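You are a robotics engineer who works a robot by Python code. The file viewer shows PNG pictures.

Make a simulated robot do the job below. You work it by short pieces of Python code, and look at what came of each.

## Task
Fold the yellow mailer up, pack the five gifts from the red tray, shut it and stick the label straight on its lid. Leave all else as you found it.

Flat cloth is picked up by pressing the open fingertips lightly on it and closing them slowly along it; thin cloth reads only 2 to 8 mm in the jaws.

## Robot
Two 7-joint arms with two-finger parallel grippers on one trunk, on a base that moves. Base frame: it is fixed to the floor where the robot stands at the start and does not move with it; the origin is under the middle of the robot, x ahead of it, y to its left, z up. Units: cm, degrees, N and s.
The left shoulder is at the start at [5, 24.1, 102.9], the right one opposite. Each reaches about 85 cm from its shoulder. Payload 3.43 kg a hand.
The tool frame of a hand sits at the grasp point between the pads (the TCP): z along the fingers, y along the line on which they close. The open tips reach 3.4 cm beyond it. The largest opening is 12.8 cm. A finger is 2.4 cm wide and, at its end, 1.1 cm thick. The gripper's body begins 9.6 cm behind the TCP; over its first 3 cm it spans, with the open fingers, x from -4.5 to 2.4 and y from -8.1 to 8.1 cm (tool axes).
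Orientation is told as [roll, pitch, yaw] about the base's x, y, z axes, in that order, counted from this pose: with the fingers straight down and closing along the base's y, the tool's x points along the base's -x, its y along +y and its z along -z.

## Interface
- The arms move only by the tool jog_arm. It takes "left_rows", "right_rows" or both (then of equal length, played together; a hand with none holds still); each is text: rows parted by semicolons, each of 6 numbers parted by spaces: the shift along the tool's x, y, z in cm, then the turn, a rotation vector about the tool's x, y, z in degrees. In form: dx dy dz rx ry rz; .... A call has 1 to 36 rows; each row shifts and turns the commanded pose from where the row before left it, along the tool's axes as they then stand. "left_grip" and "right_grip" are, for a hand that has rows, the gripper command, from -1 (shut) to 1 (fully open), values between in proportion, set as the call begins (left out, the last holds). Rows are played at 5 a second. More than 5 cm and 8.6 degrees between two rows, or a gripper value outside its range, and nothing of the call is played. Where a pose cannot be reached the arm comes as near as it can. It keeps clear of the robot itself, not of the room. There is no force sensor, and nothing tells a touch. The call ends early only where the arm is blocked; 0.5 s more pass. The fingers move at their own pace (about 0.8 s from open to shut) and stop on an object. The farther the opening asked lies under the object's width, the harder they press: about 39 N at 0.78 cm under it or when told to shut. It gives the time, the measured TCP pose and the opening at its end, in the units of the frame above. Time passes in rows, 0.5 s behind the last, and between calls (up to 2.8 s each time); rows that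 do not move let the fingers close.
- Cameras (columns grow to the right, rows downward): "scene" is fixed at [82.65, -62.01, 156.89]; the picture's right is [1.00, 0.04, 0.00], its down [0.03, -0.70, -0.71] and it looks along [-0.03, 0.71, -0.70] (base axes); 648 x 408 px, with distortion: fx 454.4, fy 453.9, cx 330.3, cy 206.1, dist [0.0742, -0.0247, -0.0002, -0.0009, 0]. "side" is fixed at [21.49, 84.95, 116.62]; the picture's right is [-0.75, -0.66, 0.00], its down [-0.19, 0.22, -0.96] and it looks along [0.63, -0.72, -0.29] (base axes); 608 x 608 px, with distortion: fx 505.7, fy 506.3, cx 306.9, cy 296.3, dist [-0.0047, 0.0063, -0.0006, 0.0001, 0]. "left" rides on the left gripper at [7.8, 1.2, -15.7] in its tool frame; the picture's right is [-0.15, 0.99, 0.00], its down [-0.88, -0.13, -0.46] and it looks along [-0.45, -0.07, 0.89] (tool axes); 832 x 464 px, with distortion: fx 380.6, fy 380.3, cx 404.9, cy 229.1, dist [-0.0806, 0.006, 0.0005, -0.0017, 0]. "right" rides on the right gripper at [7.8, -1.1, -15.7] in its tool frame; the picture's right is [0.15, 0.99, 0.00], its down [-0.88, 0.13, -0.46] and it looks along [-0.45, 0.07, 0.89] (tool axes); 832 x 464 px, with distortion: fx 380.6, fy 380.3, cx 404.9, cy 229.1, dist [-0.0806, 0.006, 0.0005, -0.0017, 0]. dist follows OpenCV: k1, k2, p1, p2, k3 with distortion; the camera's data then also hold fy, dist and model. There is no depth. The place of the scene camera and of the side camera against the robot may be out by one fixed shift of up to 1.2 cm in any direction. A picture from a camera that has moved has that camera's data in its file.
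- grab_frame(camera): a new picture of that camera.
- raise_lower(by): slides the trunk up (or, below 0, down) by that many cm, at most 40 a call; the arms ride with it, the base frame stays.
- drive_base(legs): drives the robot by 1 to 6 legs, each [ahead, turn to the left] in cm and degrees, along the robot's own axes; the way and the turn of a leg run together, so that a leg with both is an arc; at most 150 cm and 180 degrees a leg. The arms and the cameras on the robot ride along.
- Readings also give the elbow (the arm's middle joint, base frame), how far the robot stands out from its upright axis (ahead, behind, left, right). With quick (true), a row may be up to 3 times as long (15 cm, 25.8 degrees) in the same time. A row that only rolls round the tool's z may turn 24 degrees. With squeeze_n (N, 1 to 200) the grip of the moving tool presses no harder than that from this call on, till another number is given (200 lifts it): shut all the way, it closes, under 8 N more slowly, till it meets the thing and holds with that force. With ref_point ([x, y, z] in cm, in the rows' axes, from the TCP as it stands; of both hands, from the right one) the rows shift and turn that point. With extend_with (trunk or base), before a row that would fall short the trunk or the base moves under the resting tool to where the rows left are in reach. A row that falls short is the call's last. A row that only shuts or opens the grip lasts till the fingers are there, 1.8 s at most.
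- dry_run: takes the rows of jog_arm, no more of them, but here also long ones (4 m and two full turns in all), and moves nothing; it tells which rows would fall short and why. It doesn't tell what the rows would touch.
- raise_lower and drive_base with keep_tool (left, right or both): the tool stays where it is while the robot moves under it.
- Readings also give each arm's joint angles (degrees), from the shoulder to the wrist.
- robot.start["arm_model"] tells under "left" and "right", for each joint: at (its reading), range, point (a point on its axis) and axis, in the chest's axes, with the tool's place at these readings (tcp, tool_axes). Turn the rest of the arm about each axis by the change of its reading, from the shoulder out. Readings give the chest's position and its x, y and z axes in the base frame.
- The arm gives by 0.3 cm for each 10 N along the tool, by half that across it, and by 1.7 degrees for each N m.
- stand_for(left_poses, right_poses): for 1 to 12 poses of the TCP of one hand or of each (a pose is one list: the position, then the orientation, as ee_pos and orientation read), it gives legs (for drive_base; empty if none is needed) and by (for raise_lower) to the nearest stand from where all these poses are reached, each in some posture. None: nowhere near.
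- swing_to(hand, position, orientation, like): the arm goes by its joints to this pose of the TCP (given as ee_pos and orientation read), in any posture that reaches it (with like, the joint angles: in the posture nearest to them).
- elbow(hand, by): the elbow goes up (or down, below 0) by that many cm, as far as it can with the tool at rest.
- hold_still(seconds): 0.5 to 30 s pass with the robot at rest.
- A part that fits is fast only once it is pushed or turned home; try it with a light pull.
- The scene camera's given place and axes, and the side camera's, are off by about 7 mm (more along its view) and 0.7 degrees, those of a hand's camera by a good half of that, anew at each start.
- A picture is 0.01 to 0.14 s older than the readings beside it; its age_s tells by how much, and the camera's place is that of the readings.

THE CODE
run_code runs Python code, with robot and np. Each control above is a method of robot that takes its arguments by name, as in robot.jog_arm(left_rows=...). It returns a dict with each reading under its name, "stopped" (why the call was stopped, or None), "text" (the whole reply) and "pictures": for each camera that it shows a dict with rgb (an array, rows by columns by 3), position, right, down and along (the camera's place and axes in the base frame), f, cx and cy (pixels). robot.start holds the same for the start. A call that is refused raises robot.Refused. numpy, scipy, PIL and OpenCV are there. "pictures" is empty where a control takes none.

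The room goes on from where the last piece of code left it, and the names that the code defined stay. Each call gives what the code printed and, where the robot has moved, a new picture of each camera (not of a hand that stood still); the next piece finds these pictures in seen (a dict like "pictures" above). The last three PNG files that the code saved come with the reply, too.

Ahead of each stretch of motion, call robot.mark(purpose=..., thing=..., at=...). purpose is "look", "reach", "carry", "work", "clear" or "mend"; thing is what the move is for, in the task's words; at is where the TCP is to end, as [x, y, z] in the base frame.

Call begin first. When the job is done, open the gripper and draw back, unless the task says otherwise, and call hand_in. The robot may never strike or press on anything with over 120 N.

Request:
begin()

```text
The code runs in /workdir/runs/start0.
clock: 0.0
left_ee_pos: [41.37, 45.02, 105.74]
left_orientation: [-0.1, -0.1, 0.0]
left_width: 12.8
left_joint angles: [-17.1, 128.1, 29.9, 79.0, 124.9, -103.3, 9.0]
left_elbow: [12.3, 47.94, 121.34]
right_ee_pos: [44.18, 1.44, 104.3]
right_orientation: [0.1, 0.1, 0.0]
right_width: 12.82
right_joint angles: [111.3, 2.5, -71.6, 67.6, 103.9, -115.2, 71.6]
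right_elbow: [33.78, -23.33, 115.13]
trunk travel left (down, up): [-20.0, 20.1]
robot x, y, heading: [-0.36, 0.14, 0.1]
stands out: [48.5, 28.0, 54.8, 30.5]
chest position: [-0.01, 0.05, 102.92]
chest axes: [[1.0, 0.0, 0.0], [0.0, 1.0, 0.0], [0.0, 0.0, 1.0]]
at 0 s; pictures: scene, right, left, side
```

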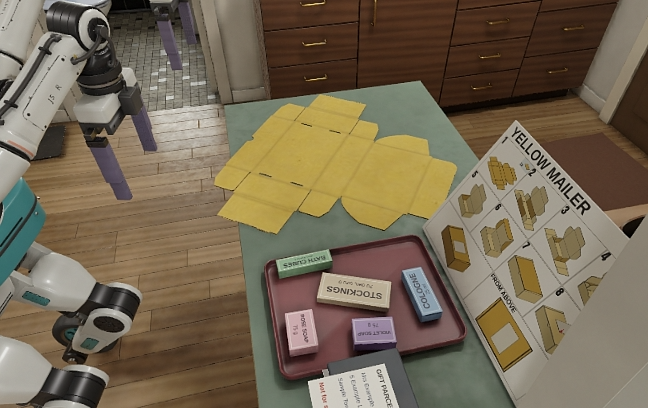

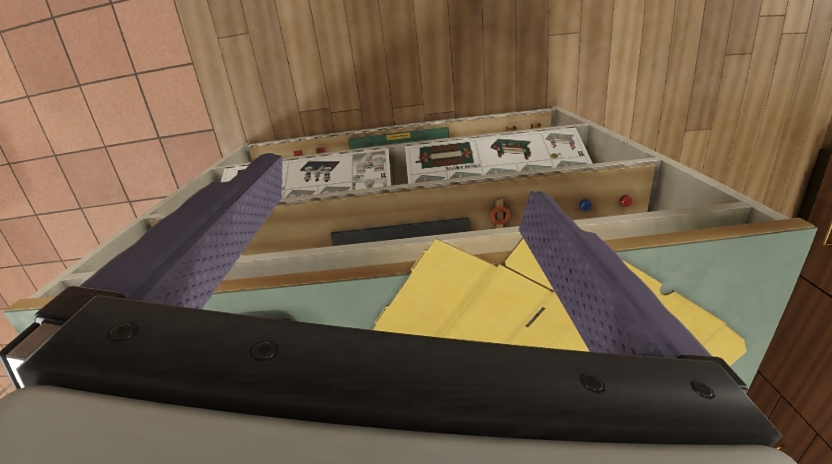

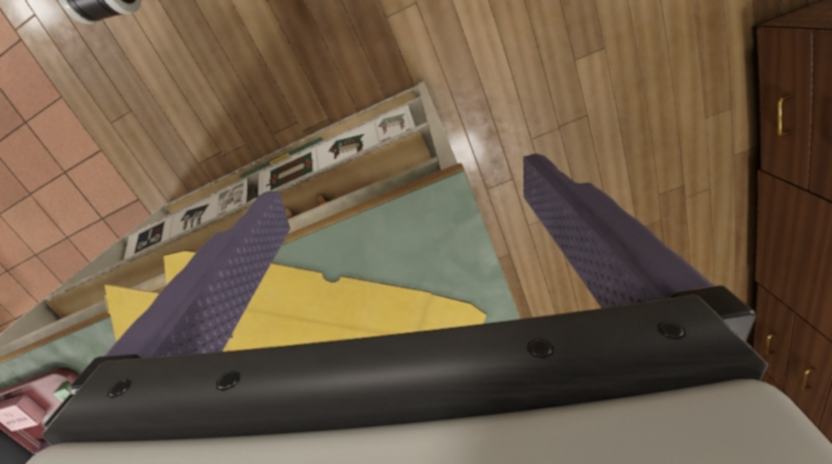

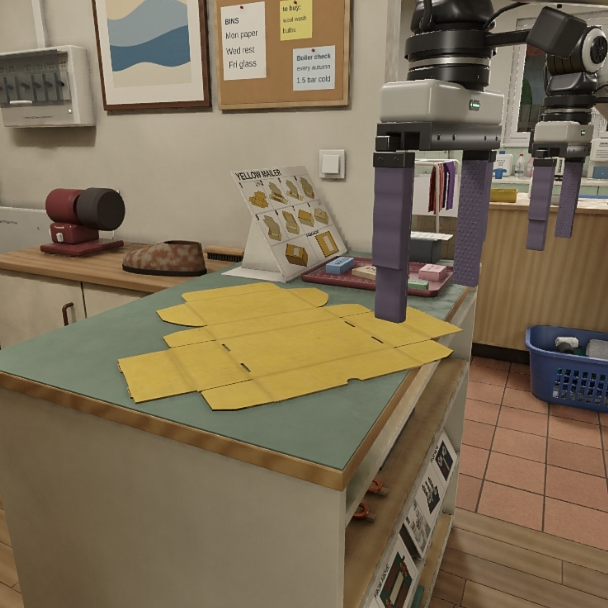

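```python
from PIL import Image
import cv2, json, os
print(os.getcwd())
print(robot.start.keys())
P=robot.start['pictures']
for k,v in P.items():
    print(k,{a:(b if a!='rgb' else b.shape) for a,b in v.items()})
    Image.fromarray(v['rgb']).save(f's0_{k}.png')
print(robot.start['arm_model'])
def crop(im,box,s,name):
    I=Image.fromarray(im).crop(box); I=I.resize((int(I.width*s),int(I.height*s)),Image.LANCZOS); I.save(name)
crop(P['scene']['rgb'],(410,110,648,408),4,'c1.png')
crop(P['scene']['rgb'],(200,80,480,250),5,'c2.png')
crop(P['side']['rgb'],(100,150,480,430),4,'c3.png')
print([m for m in dir(robot) if not m.startswith('_')])
```

```text
/workdir/runs/start0
dict_keys(['stopped', 'text', 'clock', 'left_ee_pos', 'left_orientation', 'left_width', 'left_joint angles', 'left_elbow', 'right_ee_pos', 'right_orientation', 'right_width', 'right_joint angles', 'right_elbow', 'trunk travel left (down, up)', 'robot x, y, heading', 'stands out', 'chest position', 'chest axes', 'pictures', 'arm_model'])
scene {'position': array([ 82.65, -62.01, 156.89]), 'right': array([0.999 , 0.0446, 0.    ]), 'down': array([ 0.0313, -0.7002, -0.7132]), 'along': array([-0.0318,  0.7125, -0.7009]), 'f': 454.4, 'cx': 330.3, 'cy': 206.1, 'fy': 453.9, 'dist': array([ 0.0742, -0.0247, -0.0002, -0.0009,  0.    ]), 'model': 'radial', 'age_s': 0.096, 'rgb': (408, 648, 3)}
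right {'position': array([ 36.34,   0.32, 120.08]), 'right': array([-1.475e-01,  9.891e-01,  5.000e-04]), 'down': array([0.8806, 0.131 , 0.4554]), 'along': array([ 0.4504,  0.0676, -0.8903]), 'f': 380.6, 'cx': 404.9, 'cy': 229.1, 'fy': 380.3, 'dist': array([-0.0806,  0.006 ,  0.0005, -0.0017,  0.    ]), 'model': 'radial', 'age_s': 0.075, 'rgb': (464, 832, 3)}
left {'position': array([ 33.54,  46.16, 121.64]), 'right': array([1.452e-01, 9.894e-01, 2.000e-04]), 'down': array([ 0.8804, -0.1293,  0.4562]), 'along': array([ 0.4514, -0.0661, -0.8899]), 'f': 380.6, 'cx': 404.9, 'cy': 229.1, 'fy': 380.3, 'dist': array([-0.0806,  0.006 ,  0.0005, -0.0017,  0.    ]), 'model': 'radial', 'age_s': 0.075, 'rgb': (464, 832, 3)}
side {'position': array([ 21.49,  84.95, 116.62]), 'right': array([-0.7546, -0.6562,  0.    ]), 'down': array([-0.191 ,  0.2197, -0.9567]), 'along': array([ 0.6277, -0.7219, -0.2911]), 'f': 505.7, 'cx': 306.9, 'cy': 296.3, 'fy': 506.3, 'dist': array([-0.0047,  0.0063, -0.0006,  0.0001,  0.    ]), 'model': 'radial', 'age_s': 0.091, 'rgb': (608, 608, 3)}
{'left': {'at': [-17.14, 128.13, 29.92, 79.04, 124.87, -103.27, 9.04], 'range': [[-66.0, 170.0], [-23.0, 147.0], [-147.0, 147.0], [2.0, 144.0], [-164.0, 164.0], [-115.0, 115.0], [-172.0, 172.0]], 'point': [[5.0, 17.68, 0.0], [5.0, 24.12, 0.0], [6.69, 31.43, 5.49], [12.53, 47.89, 18.53], [21.75, 48.08, 21.85], [41.36, 44.96, 26.53], [41.36, 44.96, 21.03]], 'axis': [[0.0, -1.0, 0.0], [0.9556, 0.0, -0.2947], [-0.1819, -0.7866, -0.59], [0.2758, 0.5351, -0.7985], [-0.9612, 0.1528, -0.2295], [-0.157, -0.9876, -0.0001], [-0.0001, 0.0, 1.0]], 'slides': [False, False, False, False, False, False, False], 'tcp': [41.36, 44.96, 2.93], 'tool_axes': [[-1.0, -0.0001, -0.0001], [-0.0001, 1.0, 0.0], [0.0001, 0.0, -1.0]]}, 'right':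 {'at': [111.34, 2.54, -71.56, 67.56, 103.92, -115.17, 71.64], 'range': [[-66.0, 170.0], [-23.0, 147.0], [-147.0, 147.0], [2.0, 144.0], [-164.0, 164.0], [-115.0, 115.0], [-172.0, 172.0]], 'point': [[5.0, -17.67, 0.0], [5.0, -24.11, 0.0], [13.65, -24.53, 3.38], [33.69, -23.59, 11.89], [38.21, -16.15, 16.41], [44.02, 1.38, 25.08], [44.02, 1.38, 19.58]], 'axis': [[0.0, -1.0, 0.0], [0.364, 0.0, -0.9314], [0.9305, -0.0442, 0.3636], [-0.3583, -0.3159, 0.8785], [0.285, 0.8591, 0.4252], [0.9491, -0.3148, 0.0], [0.0, -0.0001, -1.0]], 'slides': [False, False, False, False, False, False, False], 'tcp': [44.02, 1.37, 1.48], 'tool_axes': [[-1.0, -0.0001, 0.0], [-0.0001, 1.0, -0.0001], [0.0, -0.0001, -1.0]]}}
['Refused', 'start']
at 0 s; pictures: c1.png, c2.png, c3.png
```

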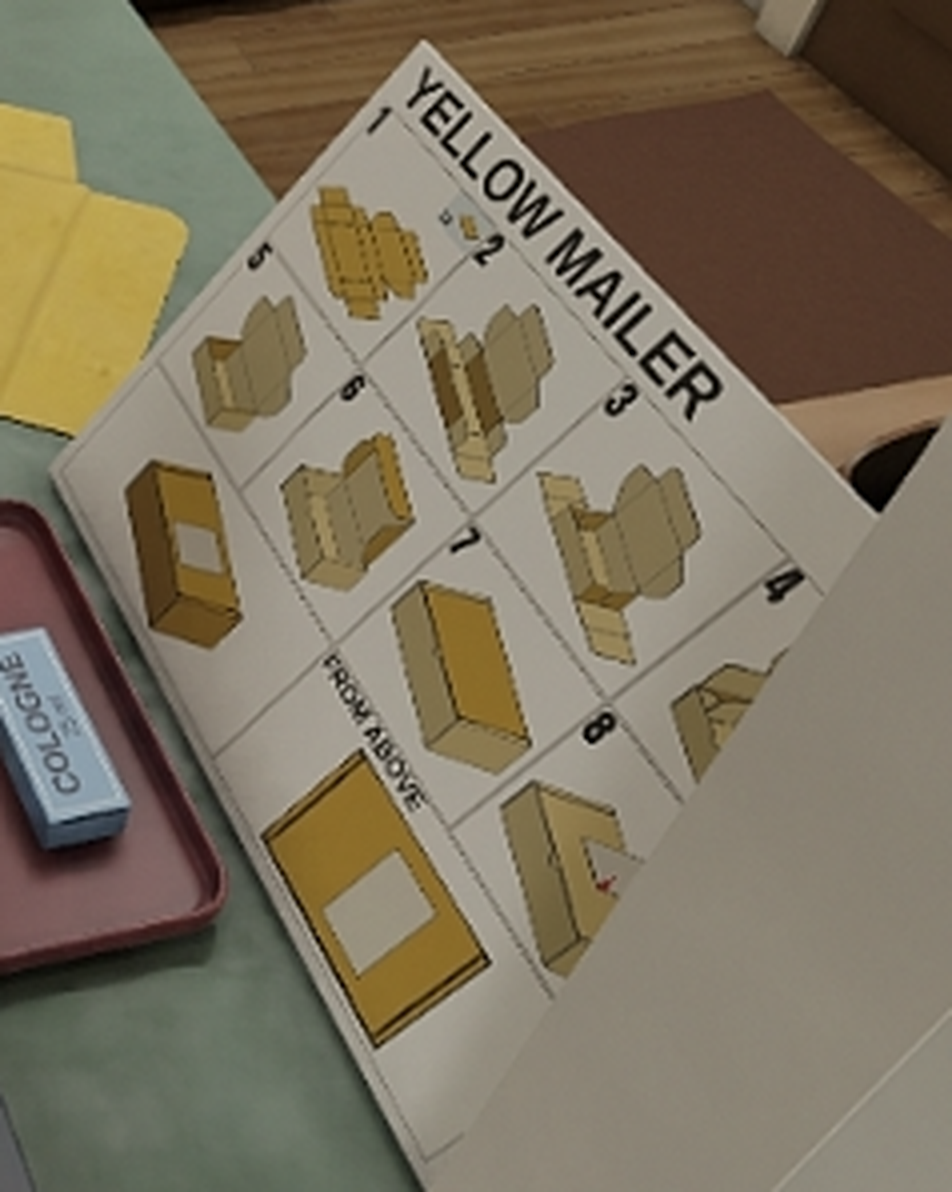

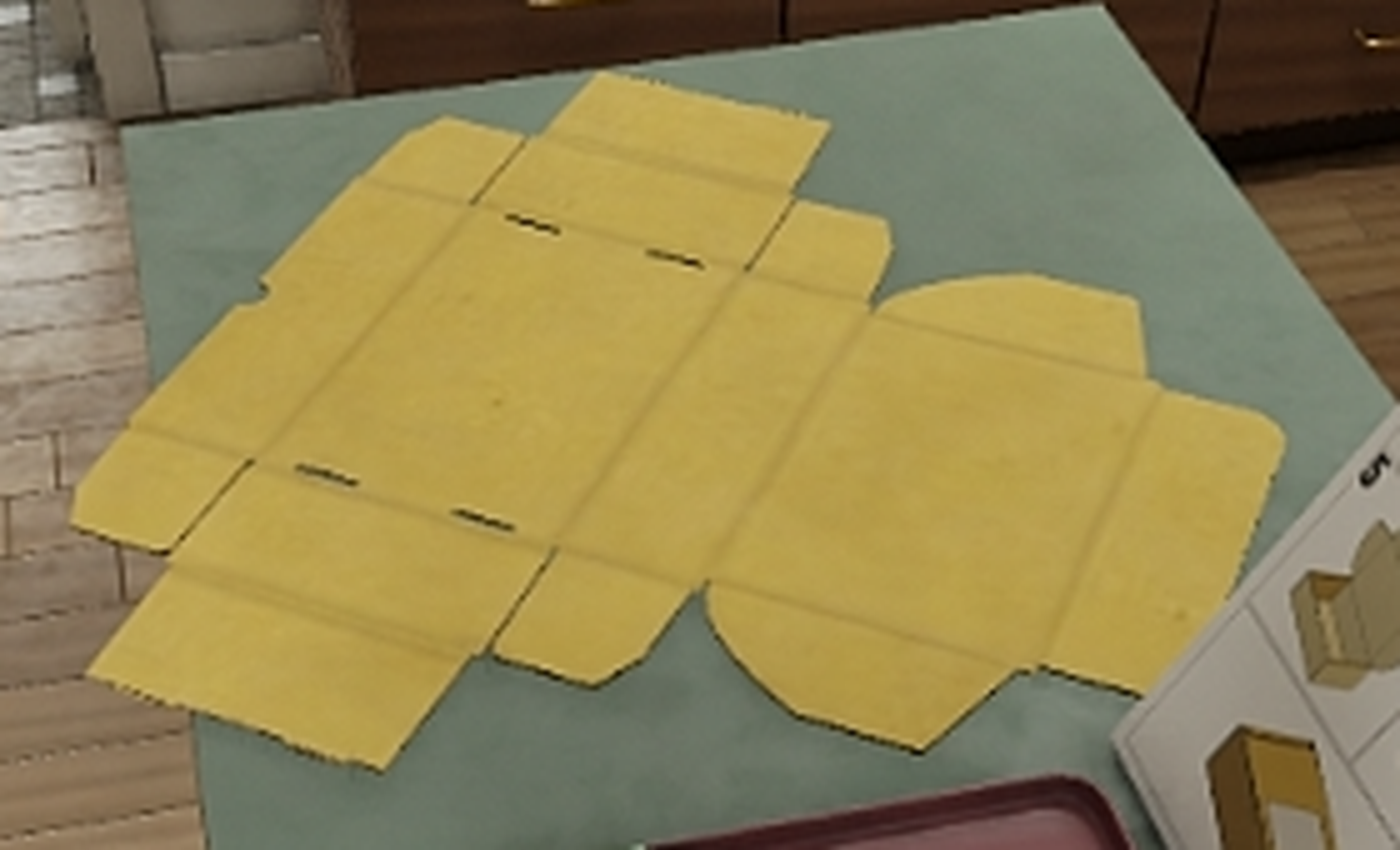

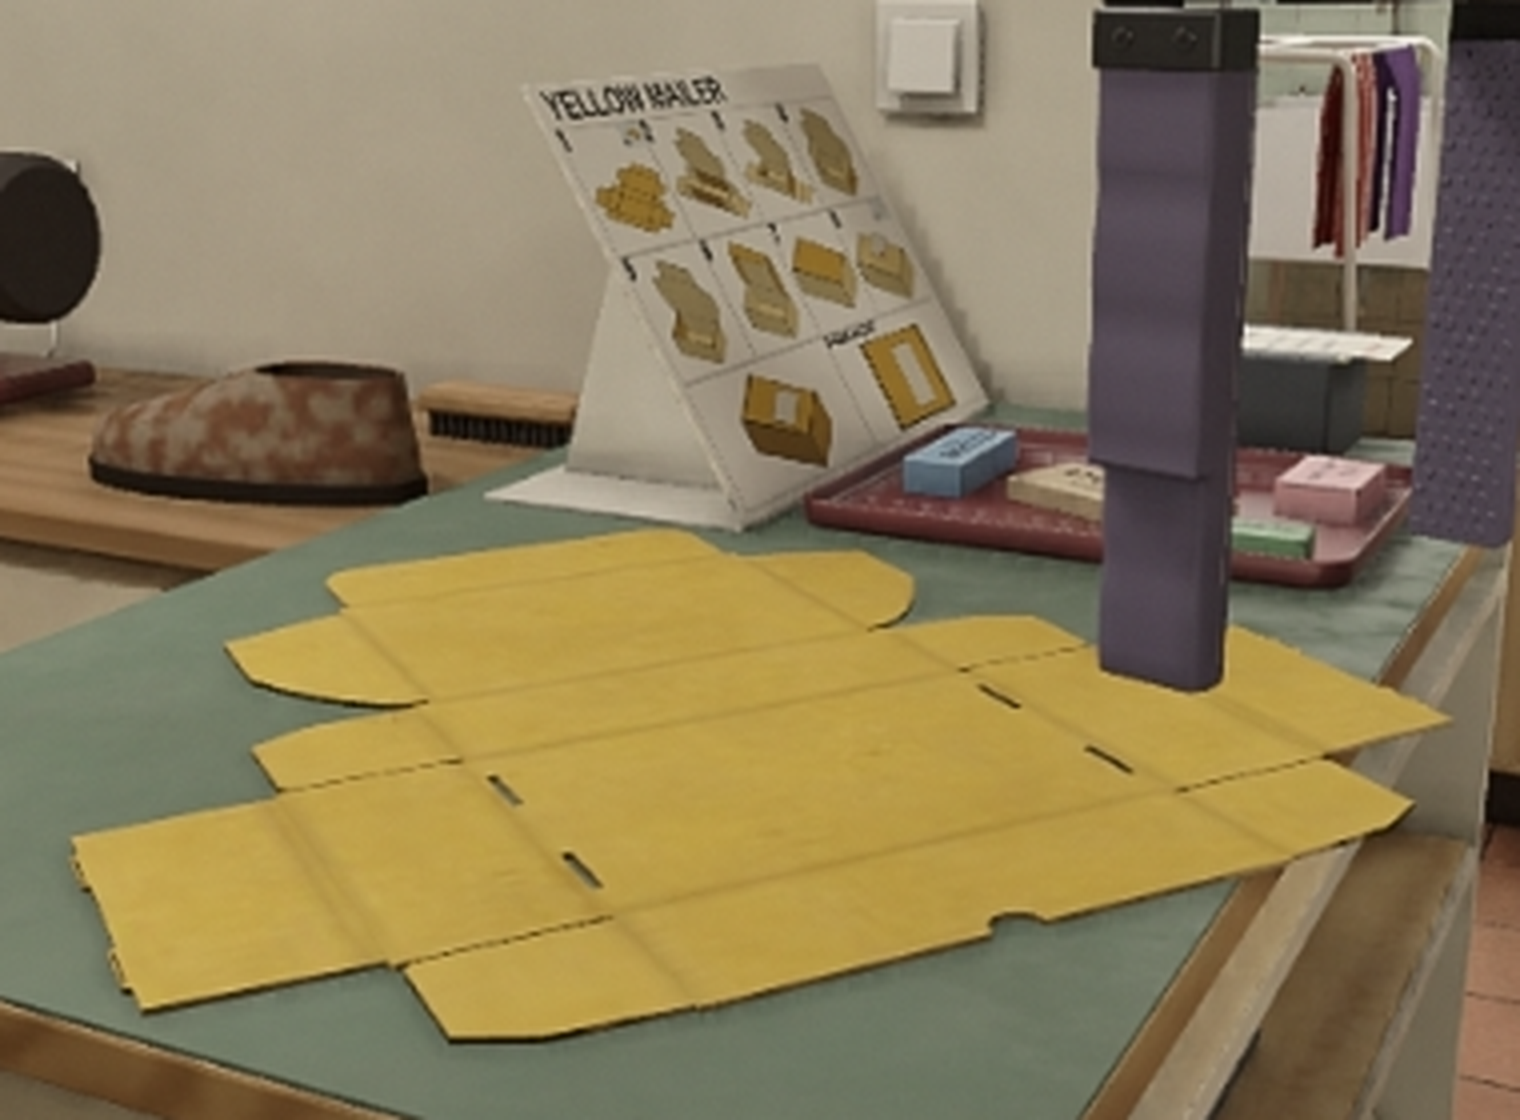

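```python
from scipy.spatial.transform import Rotation as Rot
from scipy.optimize import least_squares
np.set_printoptions(precision=2,suppress=True,linewidth=150)
def KD(c): return np.array([[c['f'],0,c['cx']],[0,c.get('fy',c['f']),c['cy']],[0,0,1.]]),np.array(c['dist'],float)
def Rc(c): return np.array([c['right'],c['down'],c['along']],float)
def proj(c,X):
    X=np.asarray(X,float); sh=X.shape[:-1]
    Y=(X.reshape(-1,3)-c['position'])@Rc(c).T
    x=Y[:,0]/Y[:,2]; y=Y[:,1]/Y[:,2]
    k1,k2,p1,p2,k3=c['dist']; r2=x*x+y*y
    d=1+k1*r2+k2*r2*r2
    u=x*d+2*p1*x*y+p2*(r2+2*x*x); v=y*d+p1*(r2+2*y*y)+2*p2*x*y
    o=np.stack([c['f']*u+c['cx'],c['fy']*v+c['cy']],-1)
    o[(Y[:,2]<0.5)|(r2>3)]=-9999
    return o.reshape(sh+(2,))
def ray(c,uv):
    K,D=KD(c)
    p=cv2.undistortPointsIter(np.array(uv,float).reshape(-1,1,2),K,D,None,None,(3,50,1e-9)).reshape(-1,2)
    d=np.c_[p,np.ones(len(p))]@Rc(c)
    d/=np.linalg.norm(d,axis=1)[:,None]
    return d[0] if np.ndim(uv)==1 else d
def onz(c,uv,z):
    d=ray(c,uv); t=(z-c['position'][2])/d[...,2]
    return c['position']+d*np.asarray(t)[...,None]
def tri(*obs):
    A=np.zeros((3,3)); b=np.zeros(3); L=[]
    for c,uv in obs:
        d=ray(c,uv); M=np.eye(3)-np.outer(d,d); A+=M; b+=M@c['position']; L.append((M,c['position']))
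    X=np.linalg.solve(A,b)
    return X,max(np.linalg.norm(M@(X-p)) for M,p in L)
def rect(c,o,ex,ey,w,h,s=15):
    u,v=np.meshgrid(np.arange(int(w*s))/s,np.arange(int(h*s))/s)
    X=np.asarray(o,float)+u[...,None]*np.asarray(ex,float)+v[...,None]*np.asarray(ey,float)
    m=proj(c,X).astype(np.float32)
    return cv2.remap(c['rgb'],m[...,0],m[...,1],cv2.INTER_CUBIC)
def top(c,z,x0,x1,y0,y1,s=15,name=None,grid=5):
    im=rect(c,[x1,y1,z],[0,-1,0],[-1,0,0],y1-y0,x1-x0,s).copy()
    ov=im.copy()
    for x in range(int(np.ceil(x0/grid)*grid),int(x1)+1,grid):
        r=int((x1-x)*s); cv2.line(ov,(0,r),(im.shape[1],r),(0,0,255),1); cv2.putText(im,str(x),(2,r-2),0,0.45,(255,255,255),1);cv2.putText(ov,str(x),(2,r-2),0,0.45,(255,255,255),1)
    for y in range(int(np.ceil(y0/grid)*grid),int(y1)+1,grid):
        r=int((y1-y)*s); cv2.line(ov,(r,0),(r,im.shape[0]),(0,0,255),1); cv2.putText(im,str(y),(r+2,12),0,0.45,(255,255,255),1);cv2.putText(ov,str(y),(r+2,12),0,0.45,(255,255,255),1)
    im=cv2.addWeighted(im,0.75,ov,0.25,0)
    if name: Image.fromarray(im).save(name)
    return im
S0=P['scene']; D0=P['side']
def a(p): return ((p[0]+.5)/5+200-.5,(p[1]+.5)/5+80-.5)
def b(p): return ((p[0]+.5)/4+100-.5,(p[1]+.5)/4+150-.5)
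pairs={'slotLF':((533,225),(583,870)),'slotLB':((675,260),(505,790)),'slotRF':((327,475),(1109,759)),'slotRB':((484,520),(999,696)),
'innerLF':((598,72),(143,1008)),'innerLB':((831,121),(73,838)),'innerRF':((88,675),(1450,718)),'lidL':((1138,298),(226,644)),'lidR':((921,750),(862,552)),'notch':((268,293),(1015,913)),'earLF':((443,116),(449,1038)),'earRF':((71,524),(1412,803))}
for k,(p,q) in pairs.items():
    print(k,*tri((S0,a(p)),(D0,b(q))))
```

```text
slotLF [71.43 41.02 86.1 ] 0.1236352369746285
slotLB [79.22 38.05 86.13] 0.16005364130651592
slotRF [63.25 19.86 86.09] 0.17677457069526972
slotRB [71.03 16.87 86.16] 0.212609753038884
innerLF [74.04 56.78 86.16] 0.06986564558305339
innerLB [87.59 51.62 86.27] 0.23916590389065465
innerRF [54.86  6.24 86.02] 0.15235595516473233
lidL [103.18  35.1   86.29] 0.37202171601277956
lidR [90.74  3.   86.17] 0.3524171533337407
notch [57.97 33.9  86.19] 0.365761190526429
earLF [65.46 51.73 86.12] 0.013815145431479102
earRF [51.93 15.96 86.02] 0.13489543489058292
at 0 s; pictures: none, as the robot has not moved
```

```python
top(S0,86.1,45,115,-45,65,11,'t1.png')
top(D0,86.1,45,115,-5,65,14,'t2.png')
# card
def a2(p): return ((p[0]+.5)/4+410-.5,(p[1]+.5)/4+110-.5)
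TL,e1=tri((S0,a2((422,40))),(D0,b((522,85))));BL,e2=tri((S0,a2((48,472))),(D0,b((738,525))))
print(TL,e1,BL,e2)
F,e=tri((S0,a2((375,1047))),(D0,b((917,427))));print(F,e)
F2,e=tri((S0,a2((720,415))),(D0,b((724,98))));print(F2,e)
ey=(BL-TL); H=np.linalg.norm(ey); ey/=H
n=np.cross(F-TL,ey); n/=np.linalg.norm(n); ex=np.cross(ey,n); print(ex,ey,H)
i1=rect(S0,TL-ex-ey,ex,ey,36,H+2,32); i2=rect(D0,TL-ex-ey,ex,ey,36,H+2,32)
Image.fromarray(np.vstack([i1,i2])).save('card.png')
```

```text
[111.96   7.66 110.71] 0.34008704854901595 [98.89  4.01 86.33] 0.099220796916529
[109.36 -26.02  85.35] 0.2684998025158781
[117.38 -14.05 109.07] 0.6854433397494293
[ 0.33 -0.94 -0.03] [-0.47 -0.13 -0.87] 27.905176541191253
at 0 s; pictures: t1.png, t2.png, card.png
```

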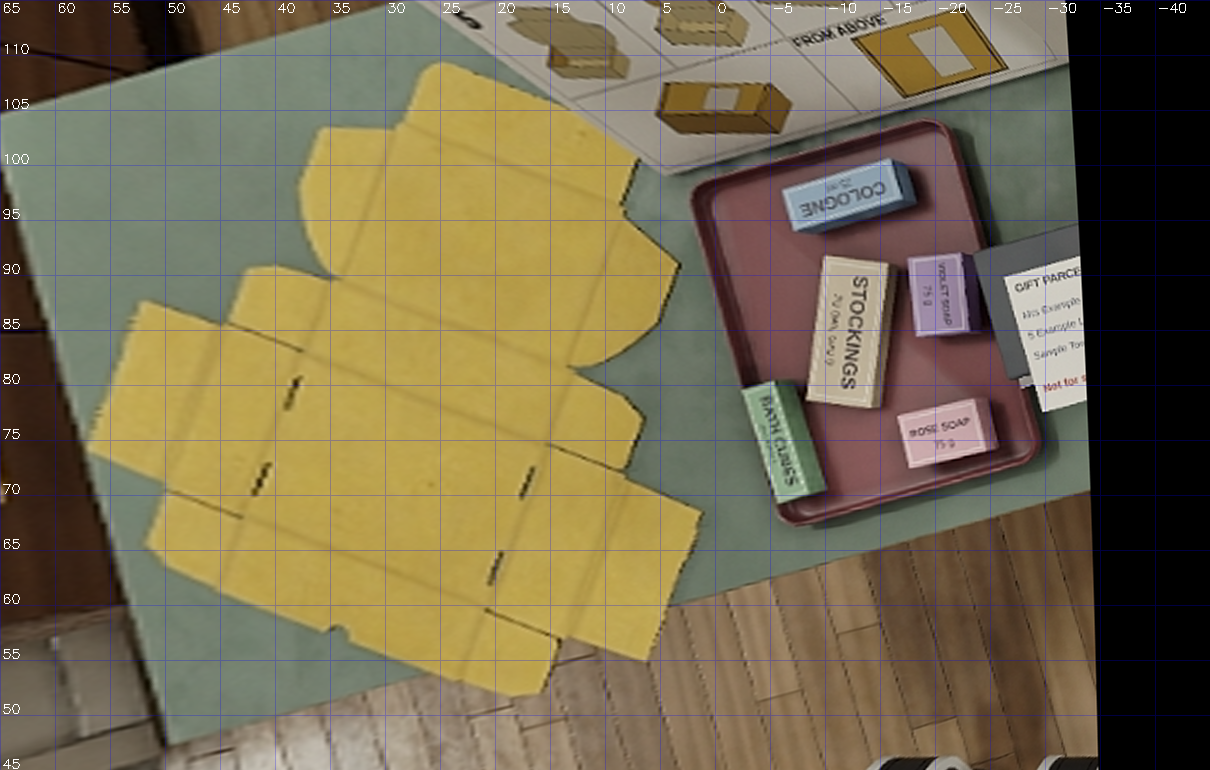

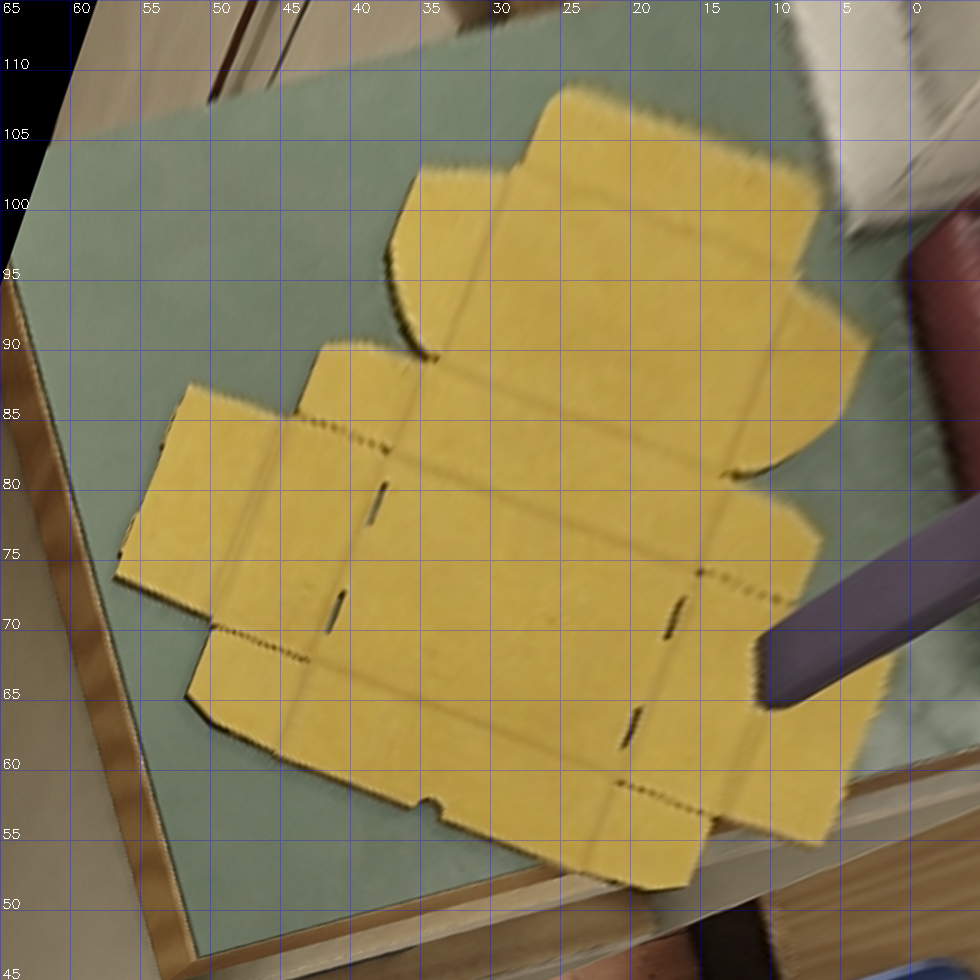

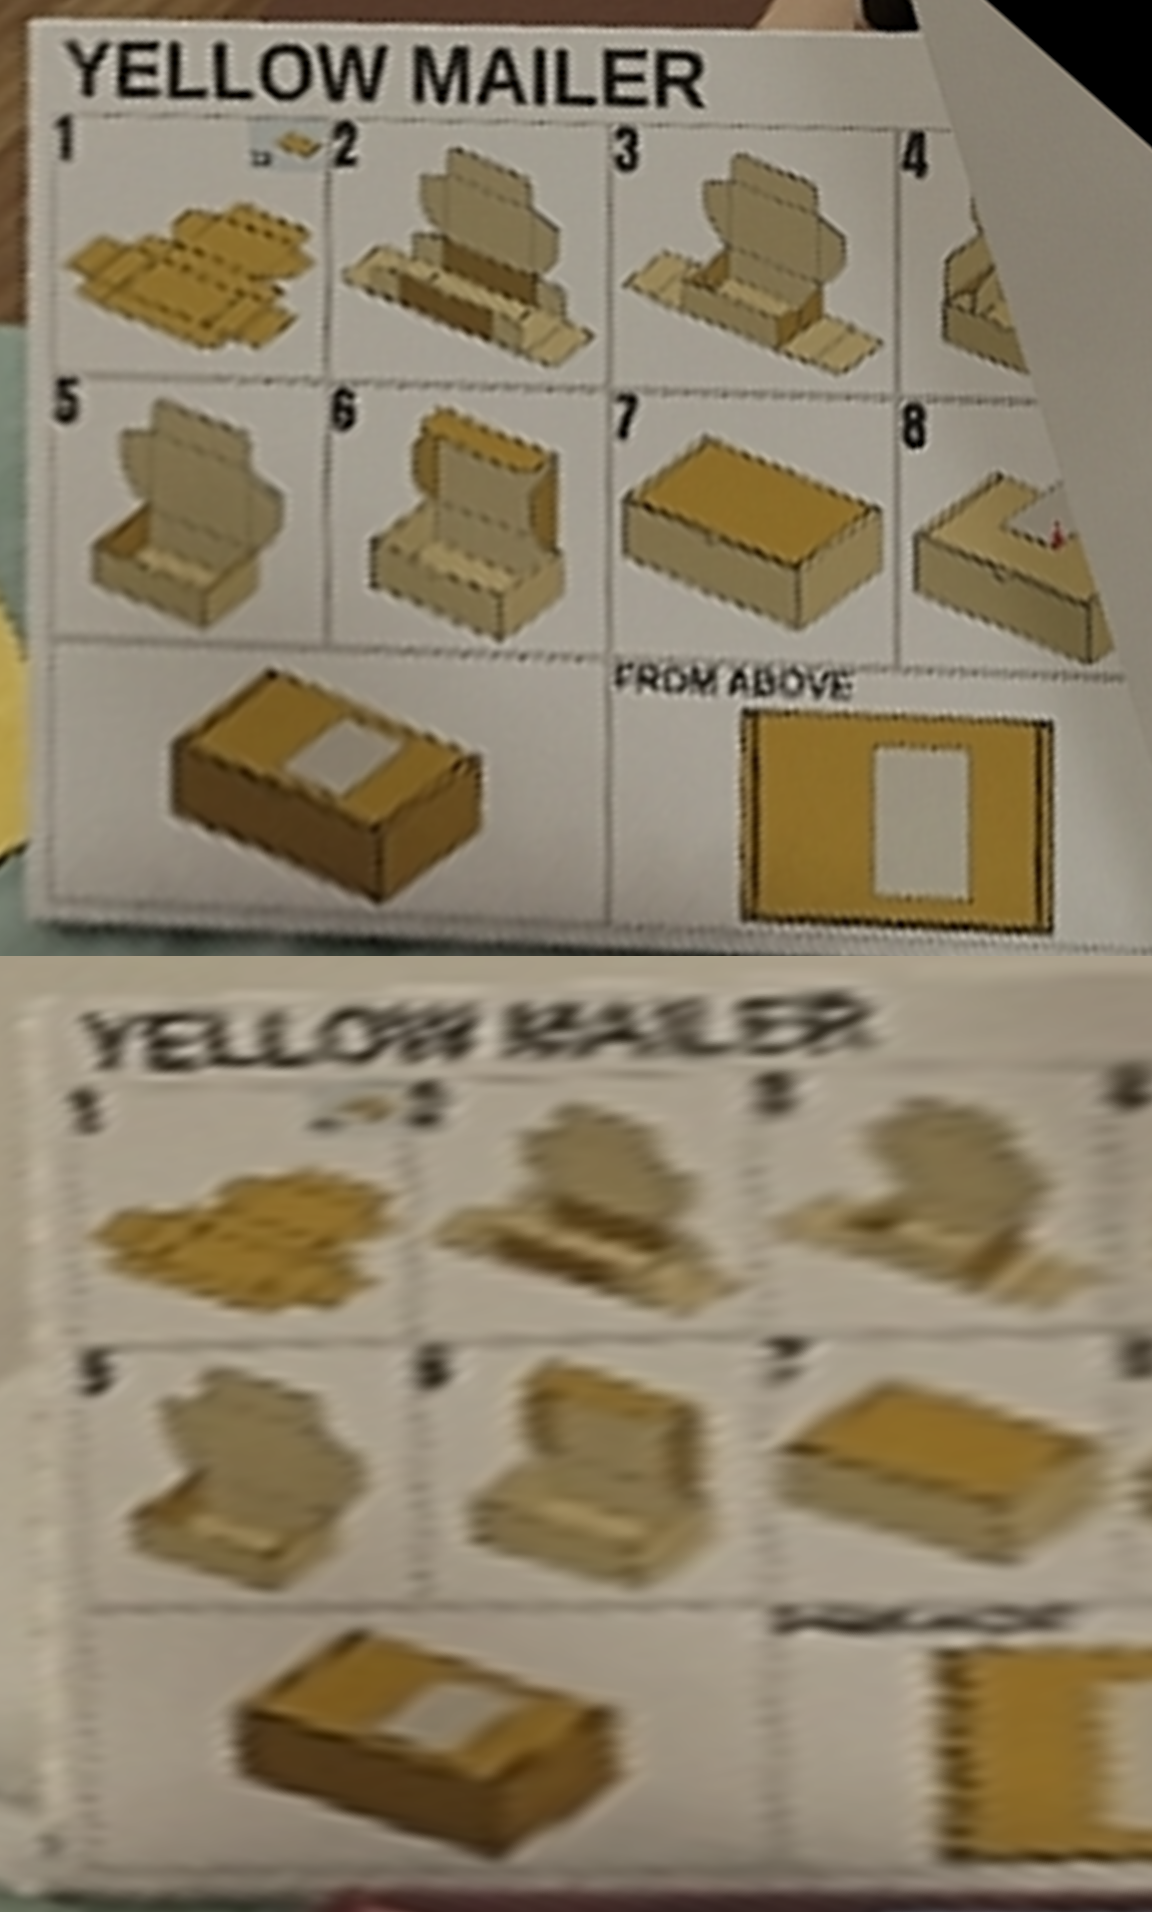

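```python
sl=np.array([[71.43,41.02],[79.22,38.05],[63.25,19.86],[71.03,16.87]])
C0=sl.mean(0); dv=(sl[0]+sl[1]-sl[2]-sl[3])/2; th0=np.degrees(np.arctan2(dv[1],dv[0]))-90; print(C0,th0,np.linalg.norm(dv))
def topf(c,C,th,z,u0,u1,v0,v1,s=15,name=None,grid=2,al=0.2):
    t=np.radians(th); eu=np.array([np.cos(t),np.sin(t),0]); ev=np.array([-np.sin(t),np.cos(t),0])
    im=rect(c,np.r_[C[:2],z]+u1*eu+v1*ev,-ev,-eu,v1-v0,u1-u0,s).copy(); ov=im.copy()
    for x in range(int(np.ceil(u0/grid)*grid),int(u1)+1,grid):
        r=int(round((u1-x)*s)); cv2.line(ov,(0,r),(im.shape[1],r),(0,0,255),1)
        for I in (im,ov): cv2.putText(I,str(x),(2,r-2),0,0.45,(255,255,255),1)
    for y in range(int(np.ceil(v0/grid)*grid),int(v1)+1,grid):
        r=int(round((v1-y)*s)); cv2.line(ov,(r,0),(r,im.shape[0]),(0,0,255),1)
        for I in (im,ov): cv2.putText(I,str(y),(r+2,12),0,0.4,(255,255,255),1)
    im=cv2.addWeighted(im,1-al,ov,al,0)
    if name: Image.fromarray(im).save(name)
    return im
# average some frames for less grain
def avg(cam,n=6):
    fs=[robot.grab_frame(camera=cam) for _ in range(n)]
    c=dict(fs[0]['pictures'][cam]); c['rgb']=np.mean([f['pictures'][cam]['rgb'] for f in fs],0).round().astype(np.uint8)
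    return c,fs[-1]
S1,r=avg('scene'); D1,r=avg('side'); print(r['text'])
topf(S1,C0,th0,86.12,-18,40,-30,30,22,'t1.png')
topf(D1,C0,th0,86.12,-18,40,-30,30,22,'t2.png')
crop(S1['rgb'],(240,220,480,408),5,'c1.png')
```

```text
[71.23 28.95] -21.138098195336184 22.697205224432363
taken
at 0 s; pictures: t1.png, t2.png, c1.png
```

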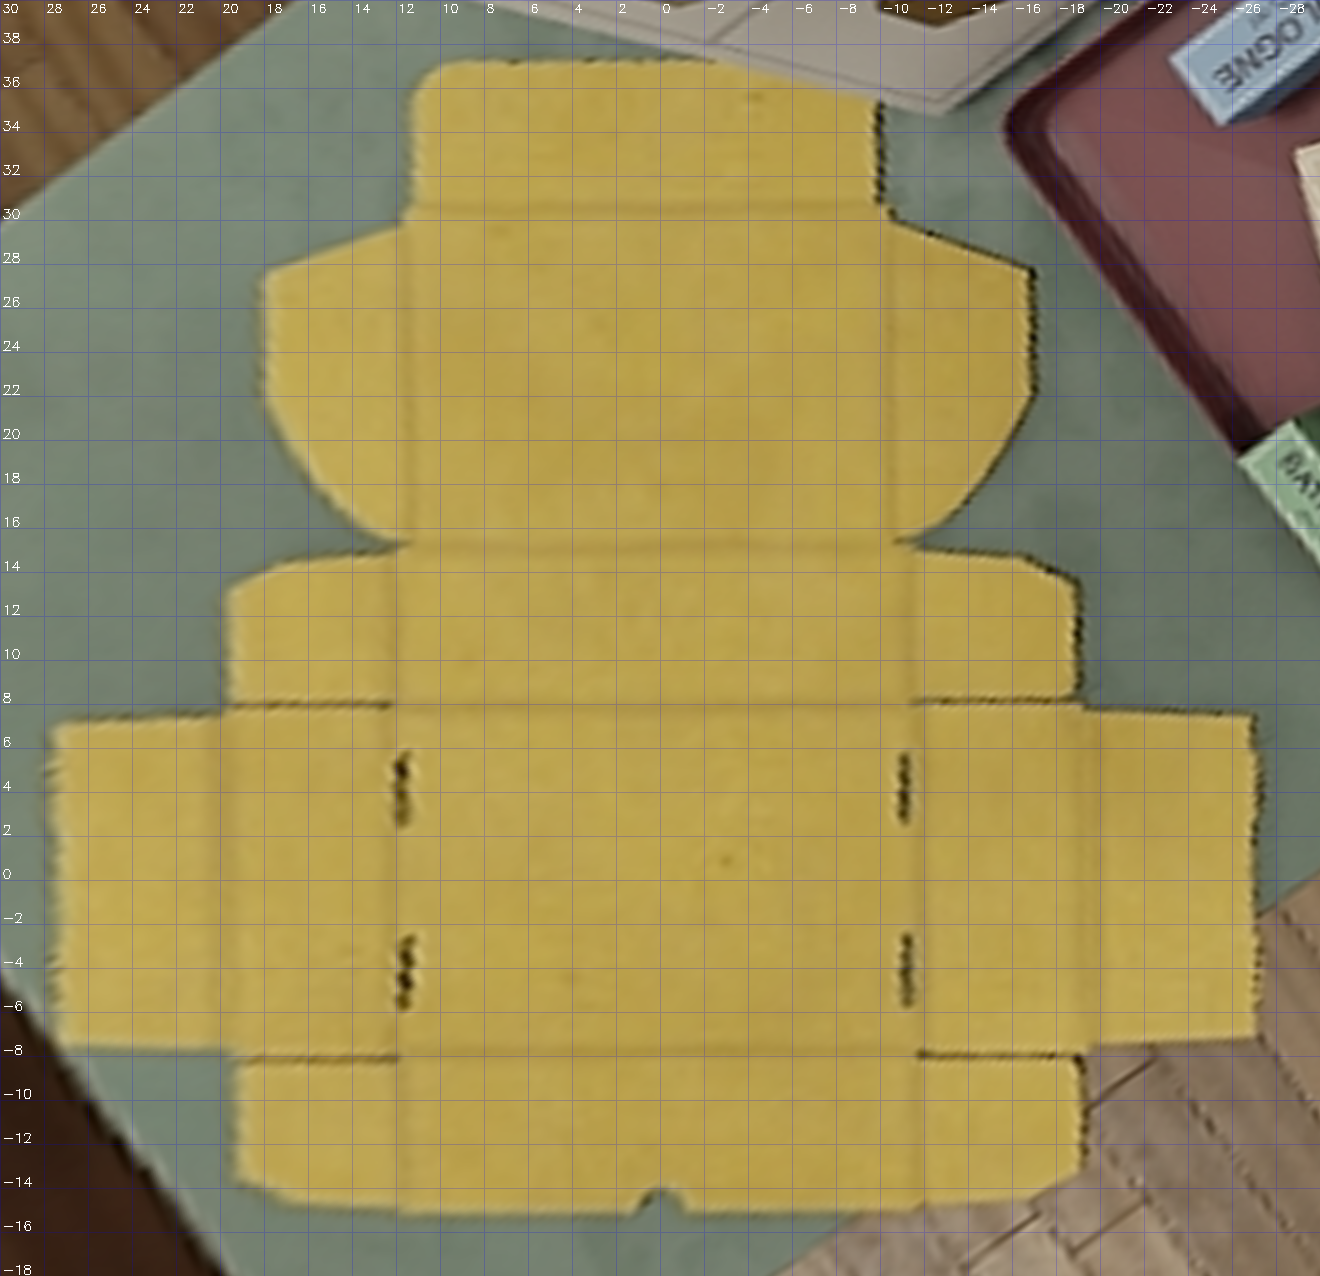

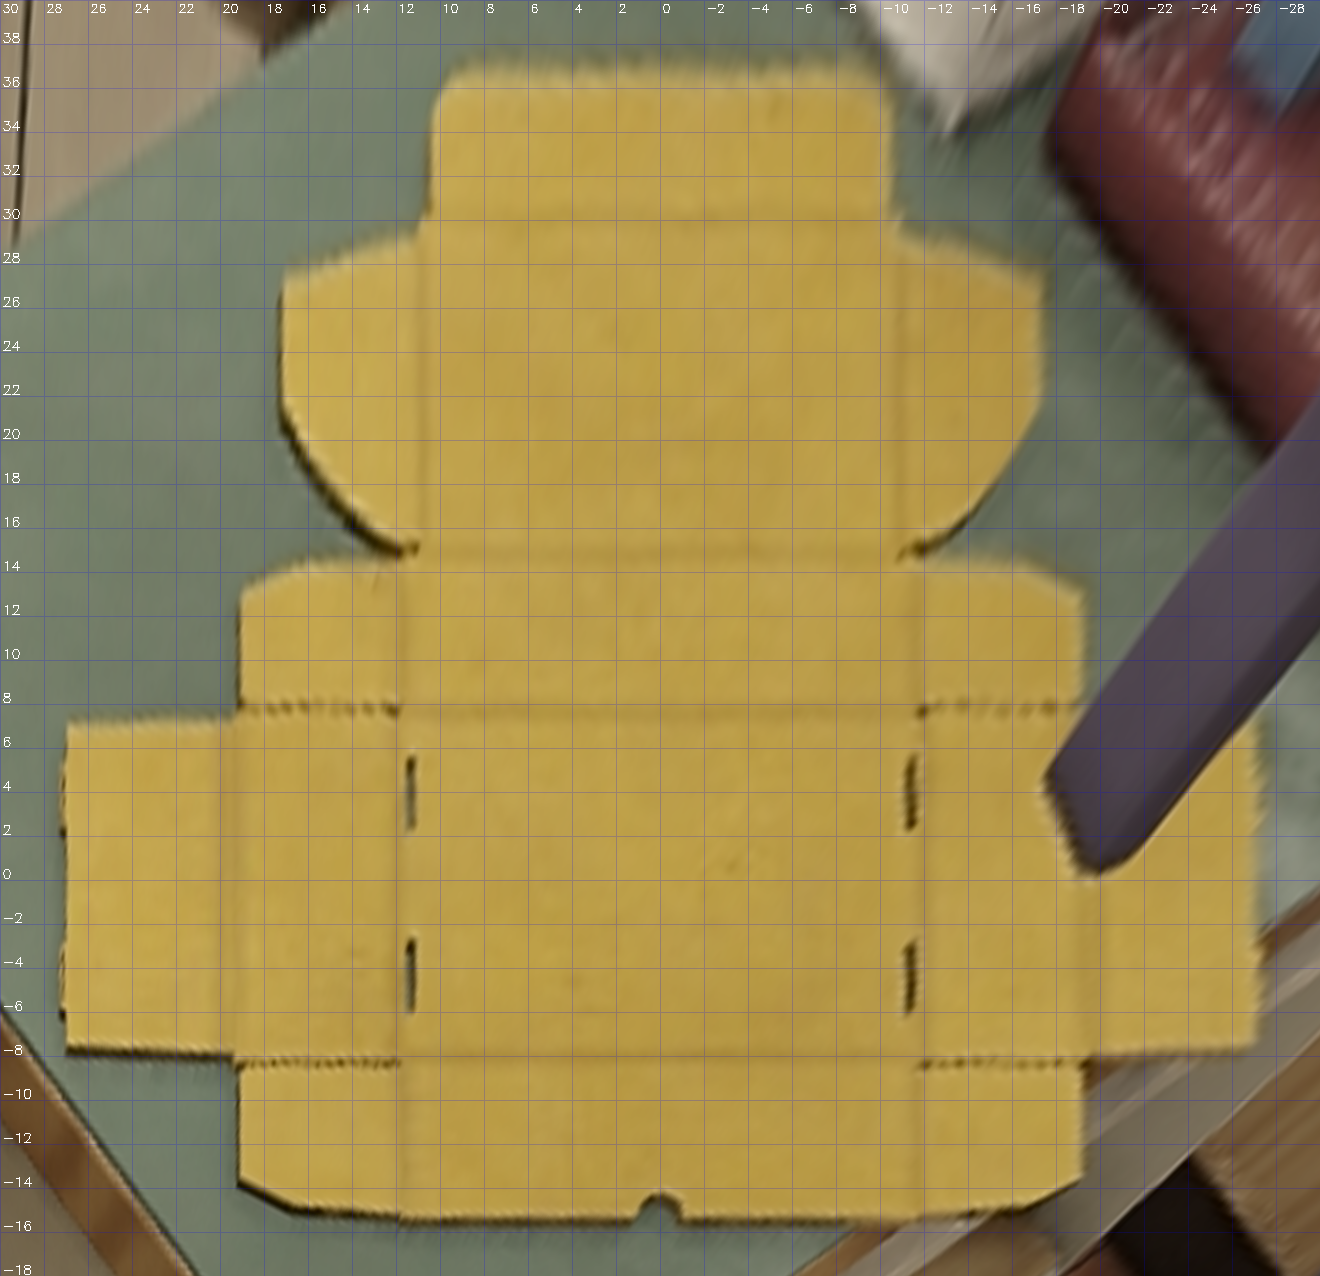

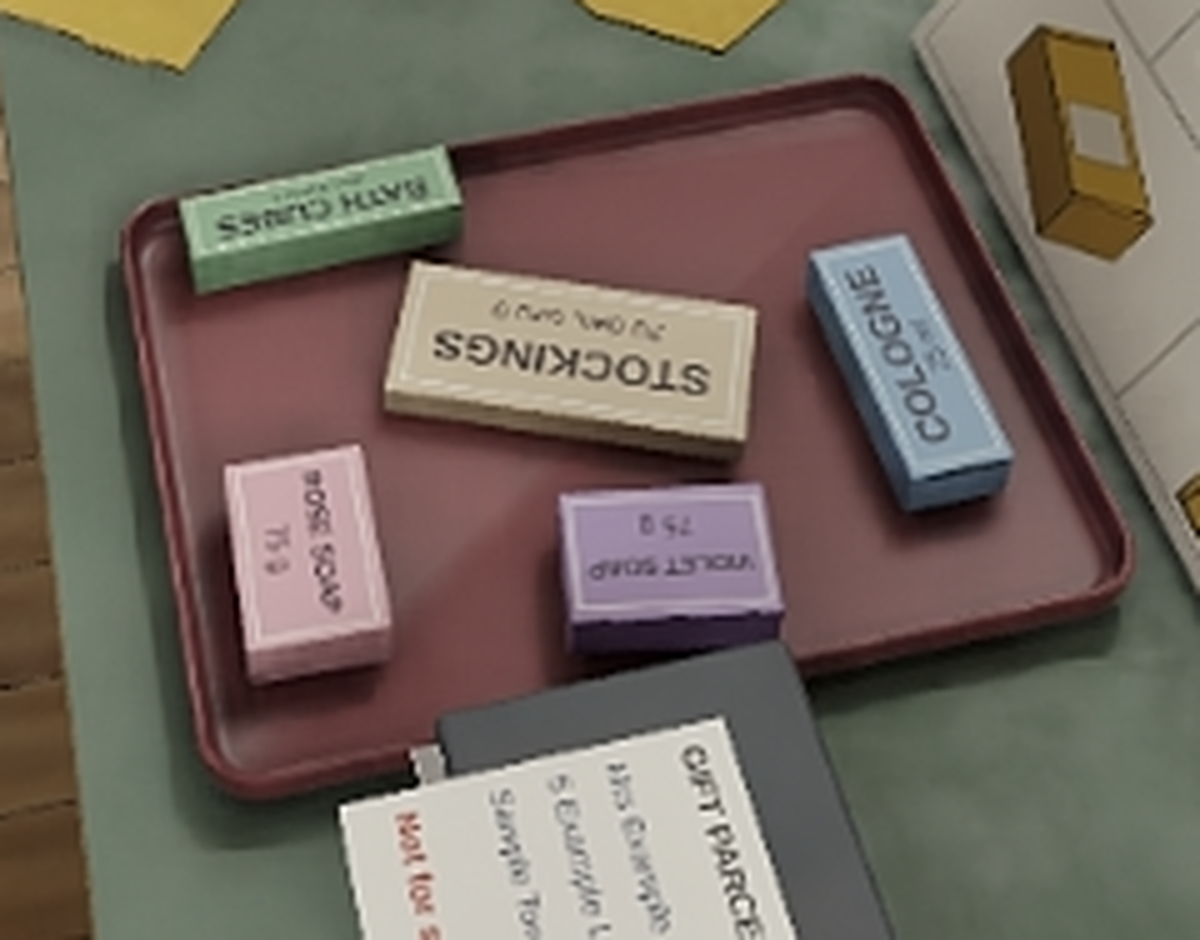

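```python
crop(S1['rgb'],(0,0,260,408),3.5,'c1.png')
crop(D1['rgb'],(350,0,608,340),4,'c2.png')
crop(P['right']['rgb'],(0,80,832,400),2,'c3.png')
for uv in [(140,297),(132,322),(108,385),(100,402),(60,355),(45,215),(30,250),(50,285)]:
    print(uv,[onz(S1,uv,z)[:2] for z in (0,10,20,40,60,80)])
# table edges
for k,uv in dict(FL=a((121,127)),BL=a((1101,5)),F1=a((208,848)),F2=(259,407)).items(): print(k,onz(S1,uv,85.9))
print(tri((S1,a((121,127))),(D1,(343,471))))
```

```text
(140, 297) [array([ 1.08, 41.62]), array([ 6.28, 35.02]), array([11.48, 28.41]), array([21.88, 15.2 ]), array([32.27,  1.99]), array([ 42.67, -11.22])]
(132, 322) [array([ 2.02, 30.28]), array([ 7.16, 24.4 ]), array([12.3 , 18.52]), array([22.58,  6.75]), array([32.86, -5.01]), array([ 43.14, -16.78])]
(108, 385) [array([2.82, 5.88]), array([7.91, 1.55]), array([13.  , -2.78]), array([ 23.17, -11.43]), array([ 33.35, -20.09]), array([ 43.53, -28.74])]
(100, 402) [array([2.51, 0.14]), array([ 7.62, -3.82]), array([12.73, -7.78]), array([ 22.95, -15.71]), array([ 33.16, -23.63]), array([ 43.38, -31.55])]
(60, 355) [array([-18.6 ,  16.29]), array([-12.15,  11.3 ]), array([-5.7 ,  6.31]), array([ 7.21, -3.67]), array([ 20.12, -13.66]), array([ 33.03, -23.64])]
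(45, 215) [array([-58.42,  85.48]), array([-49.43,  76.08]), array([-40.44,  66.68]), array([-22.46,  47.88]), array([-4.47, 29.07]), array([13.51, 10.27])]
(30, 250) [array([-54.35,  64.21]), array([-45.62,  56.16]), array([-36.89,  48.12]), array([-19.42,  32.03]), array([-1.96, 15.94]), array([15.51, -0.15])]
(50, 285) [array([-36.99,  46.25]), array([-29.37,  39.35]), array([-21.74,  32.45]), array([-6.49, 18.65]), array([8.76, 4.85]), array([24.01, -8.95])]
FL [47.25 49.95 85.9 ]
BL [104.42  66.31  85.9 ]
F1 [61.96 -3.11 85.9 ]
F2 [ 70.56 -33.94  85.9 ]
(array([46.99, 50.36, 85.57]), np.float64(0.1273657324519811))
at 0 s; pictures: c1.png, c2.png, c3.png
```

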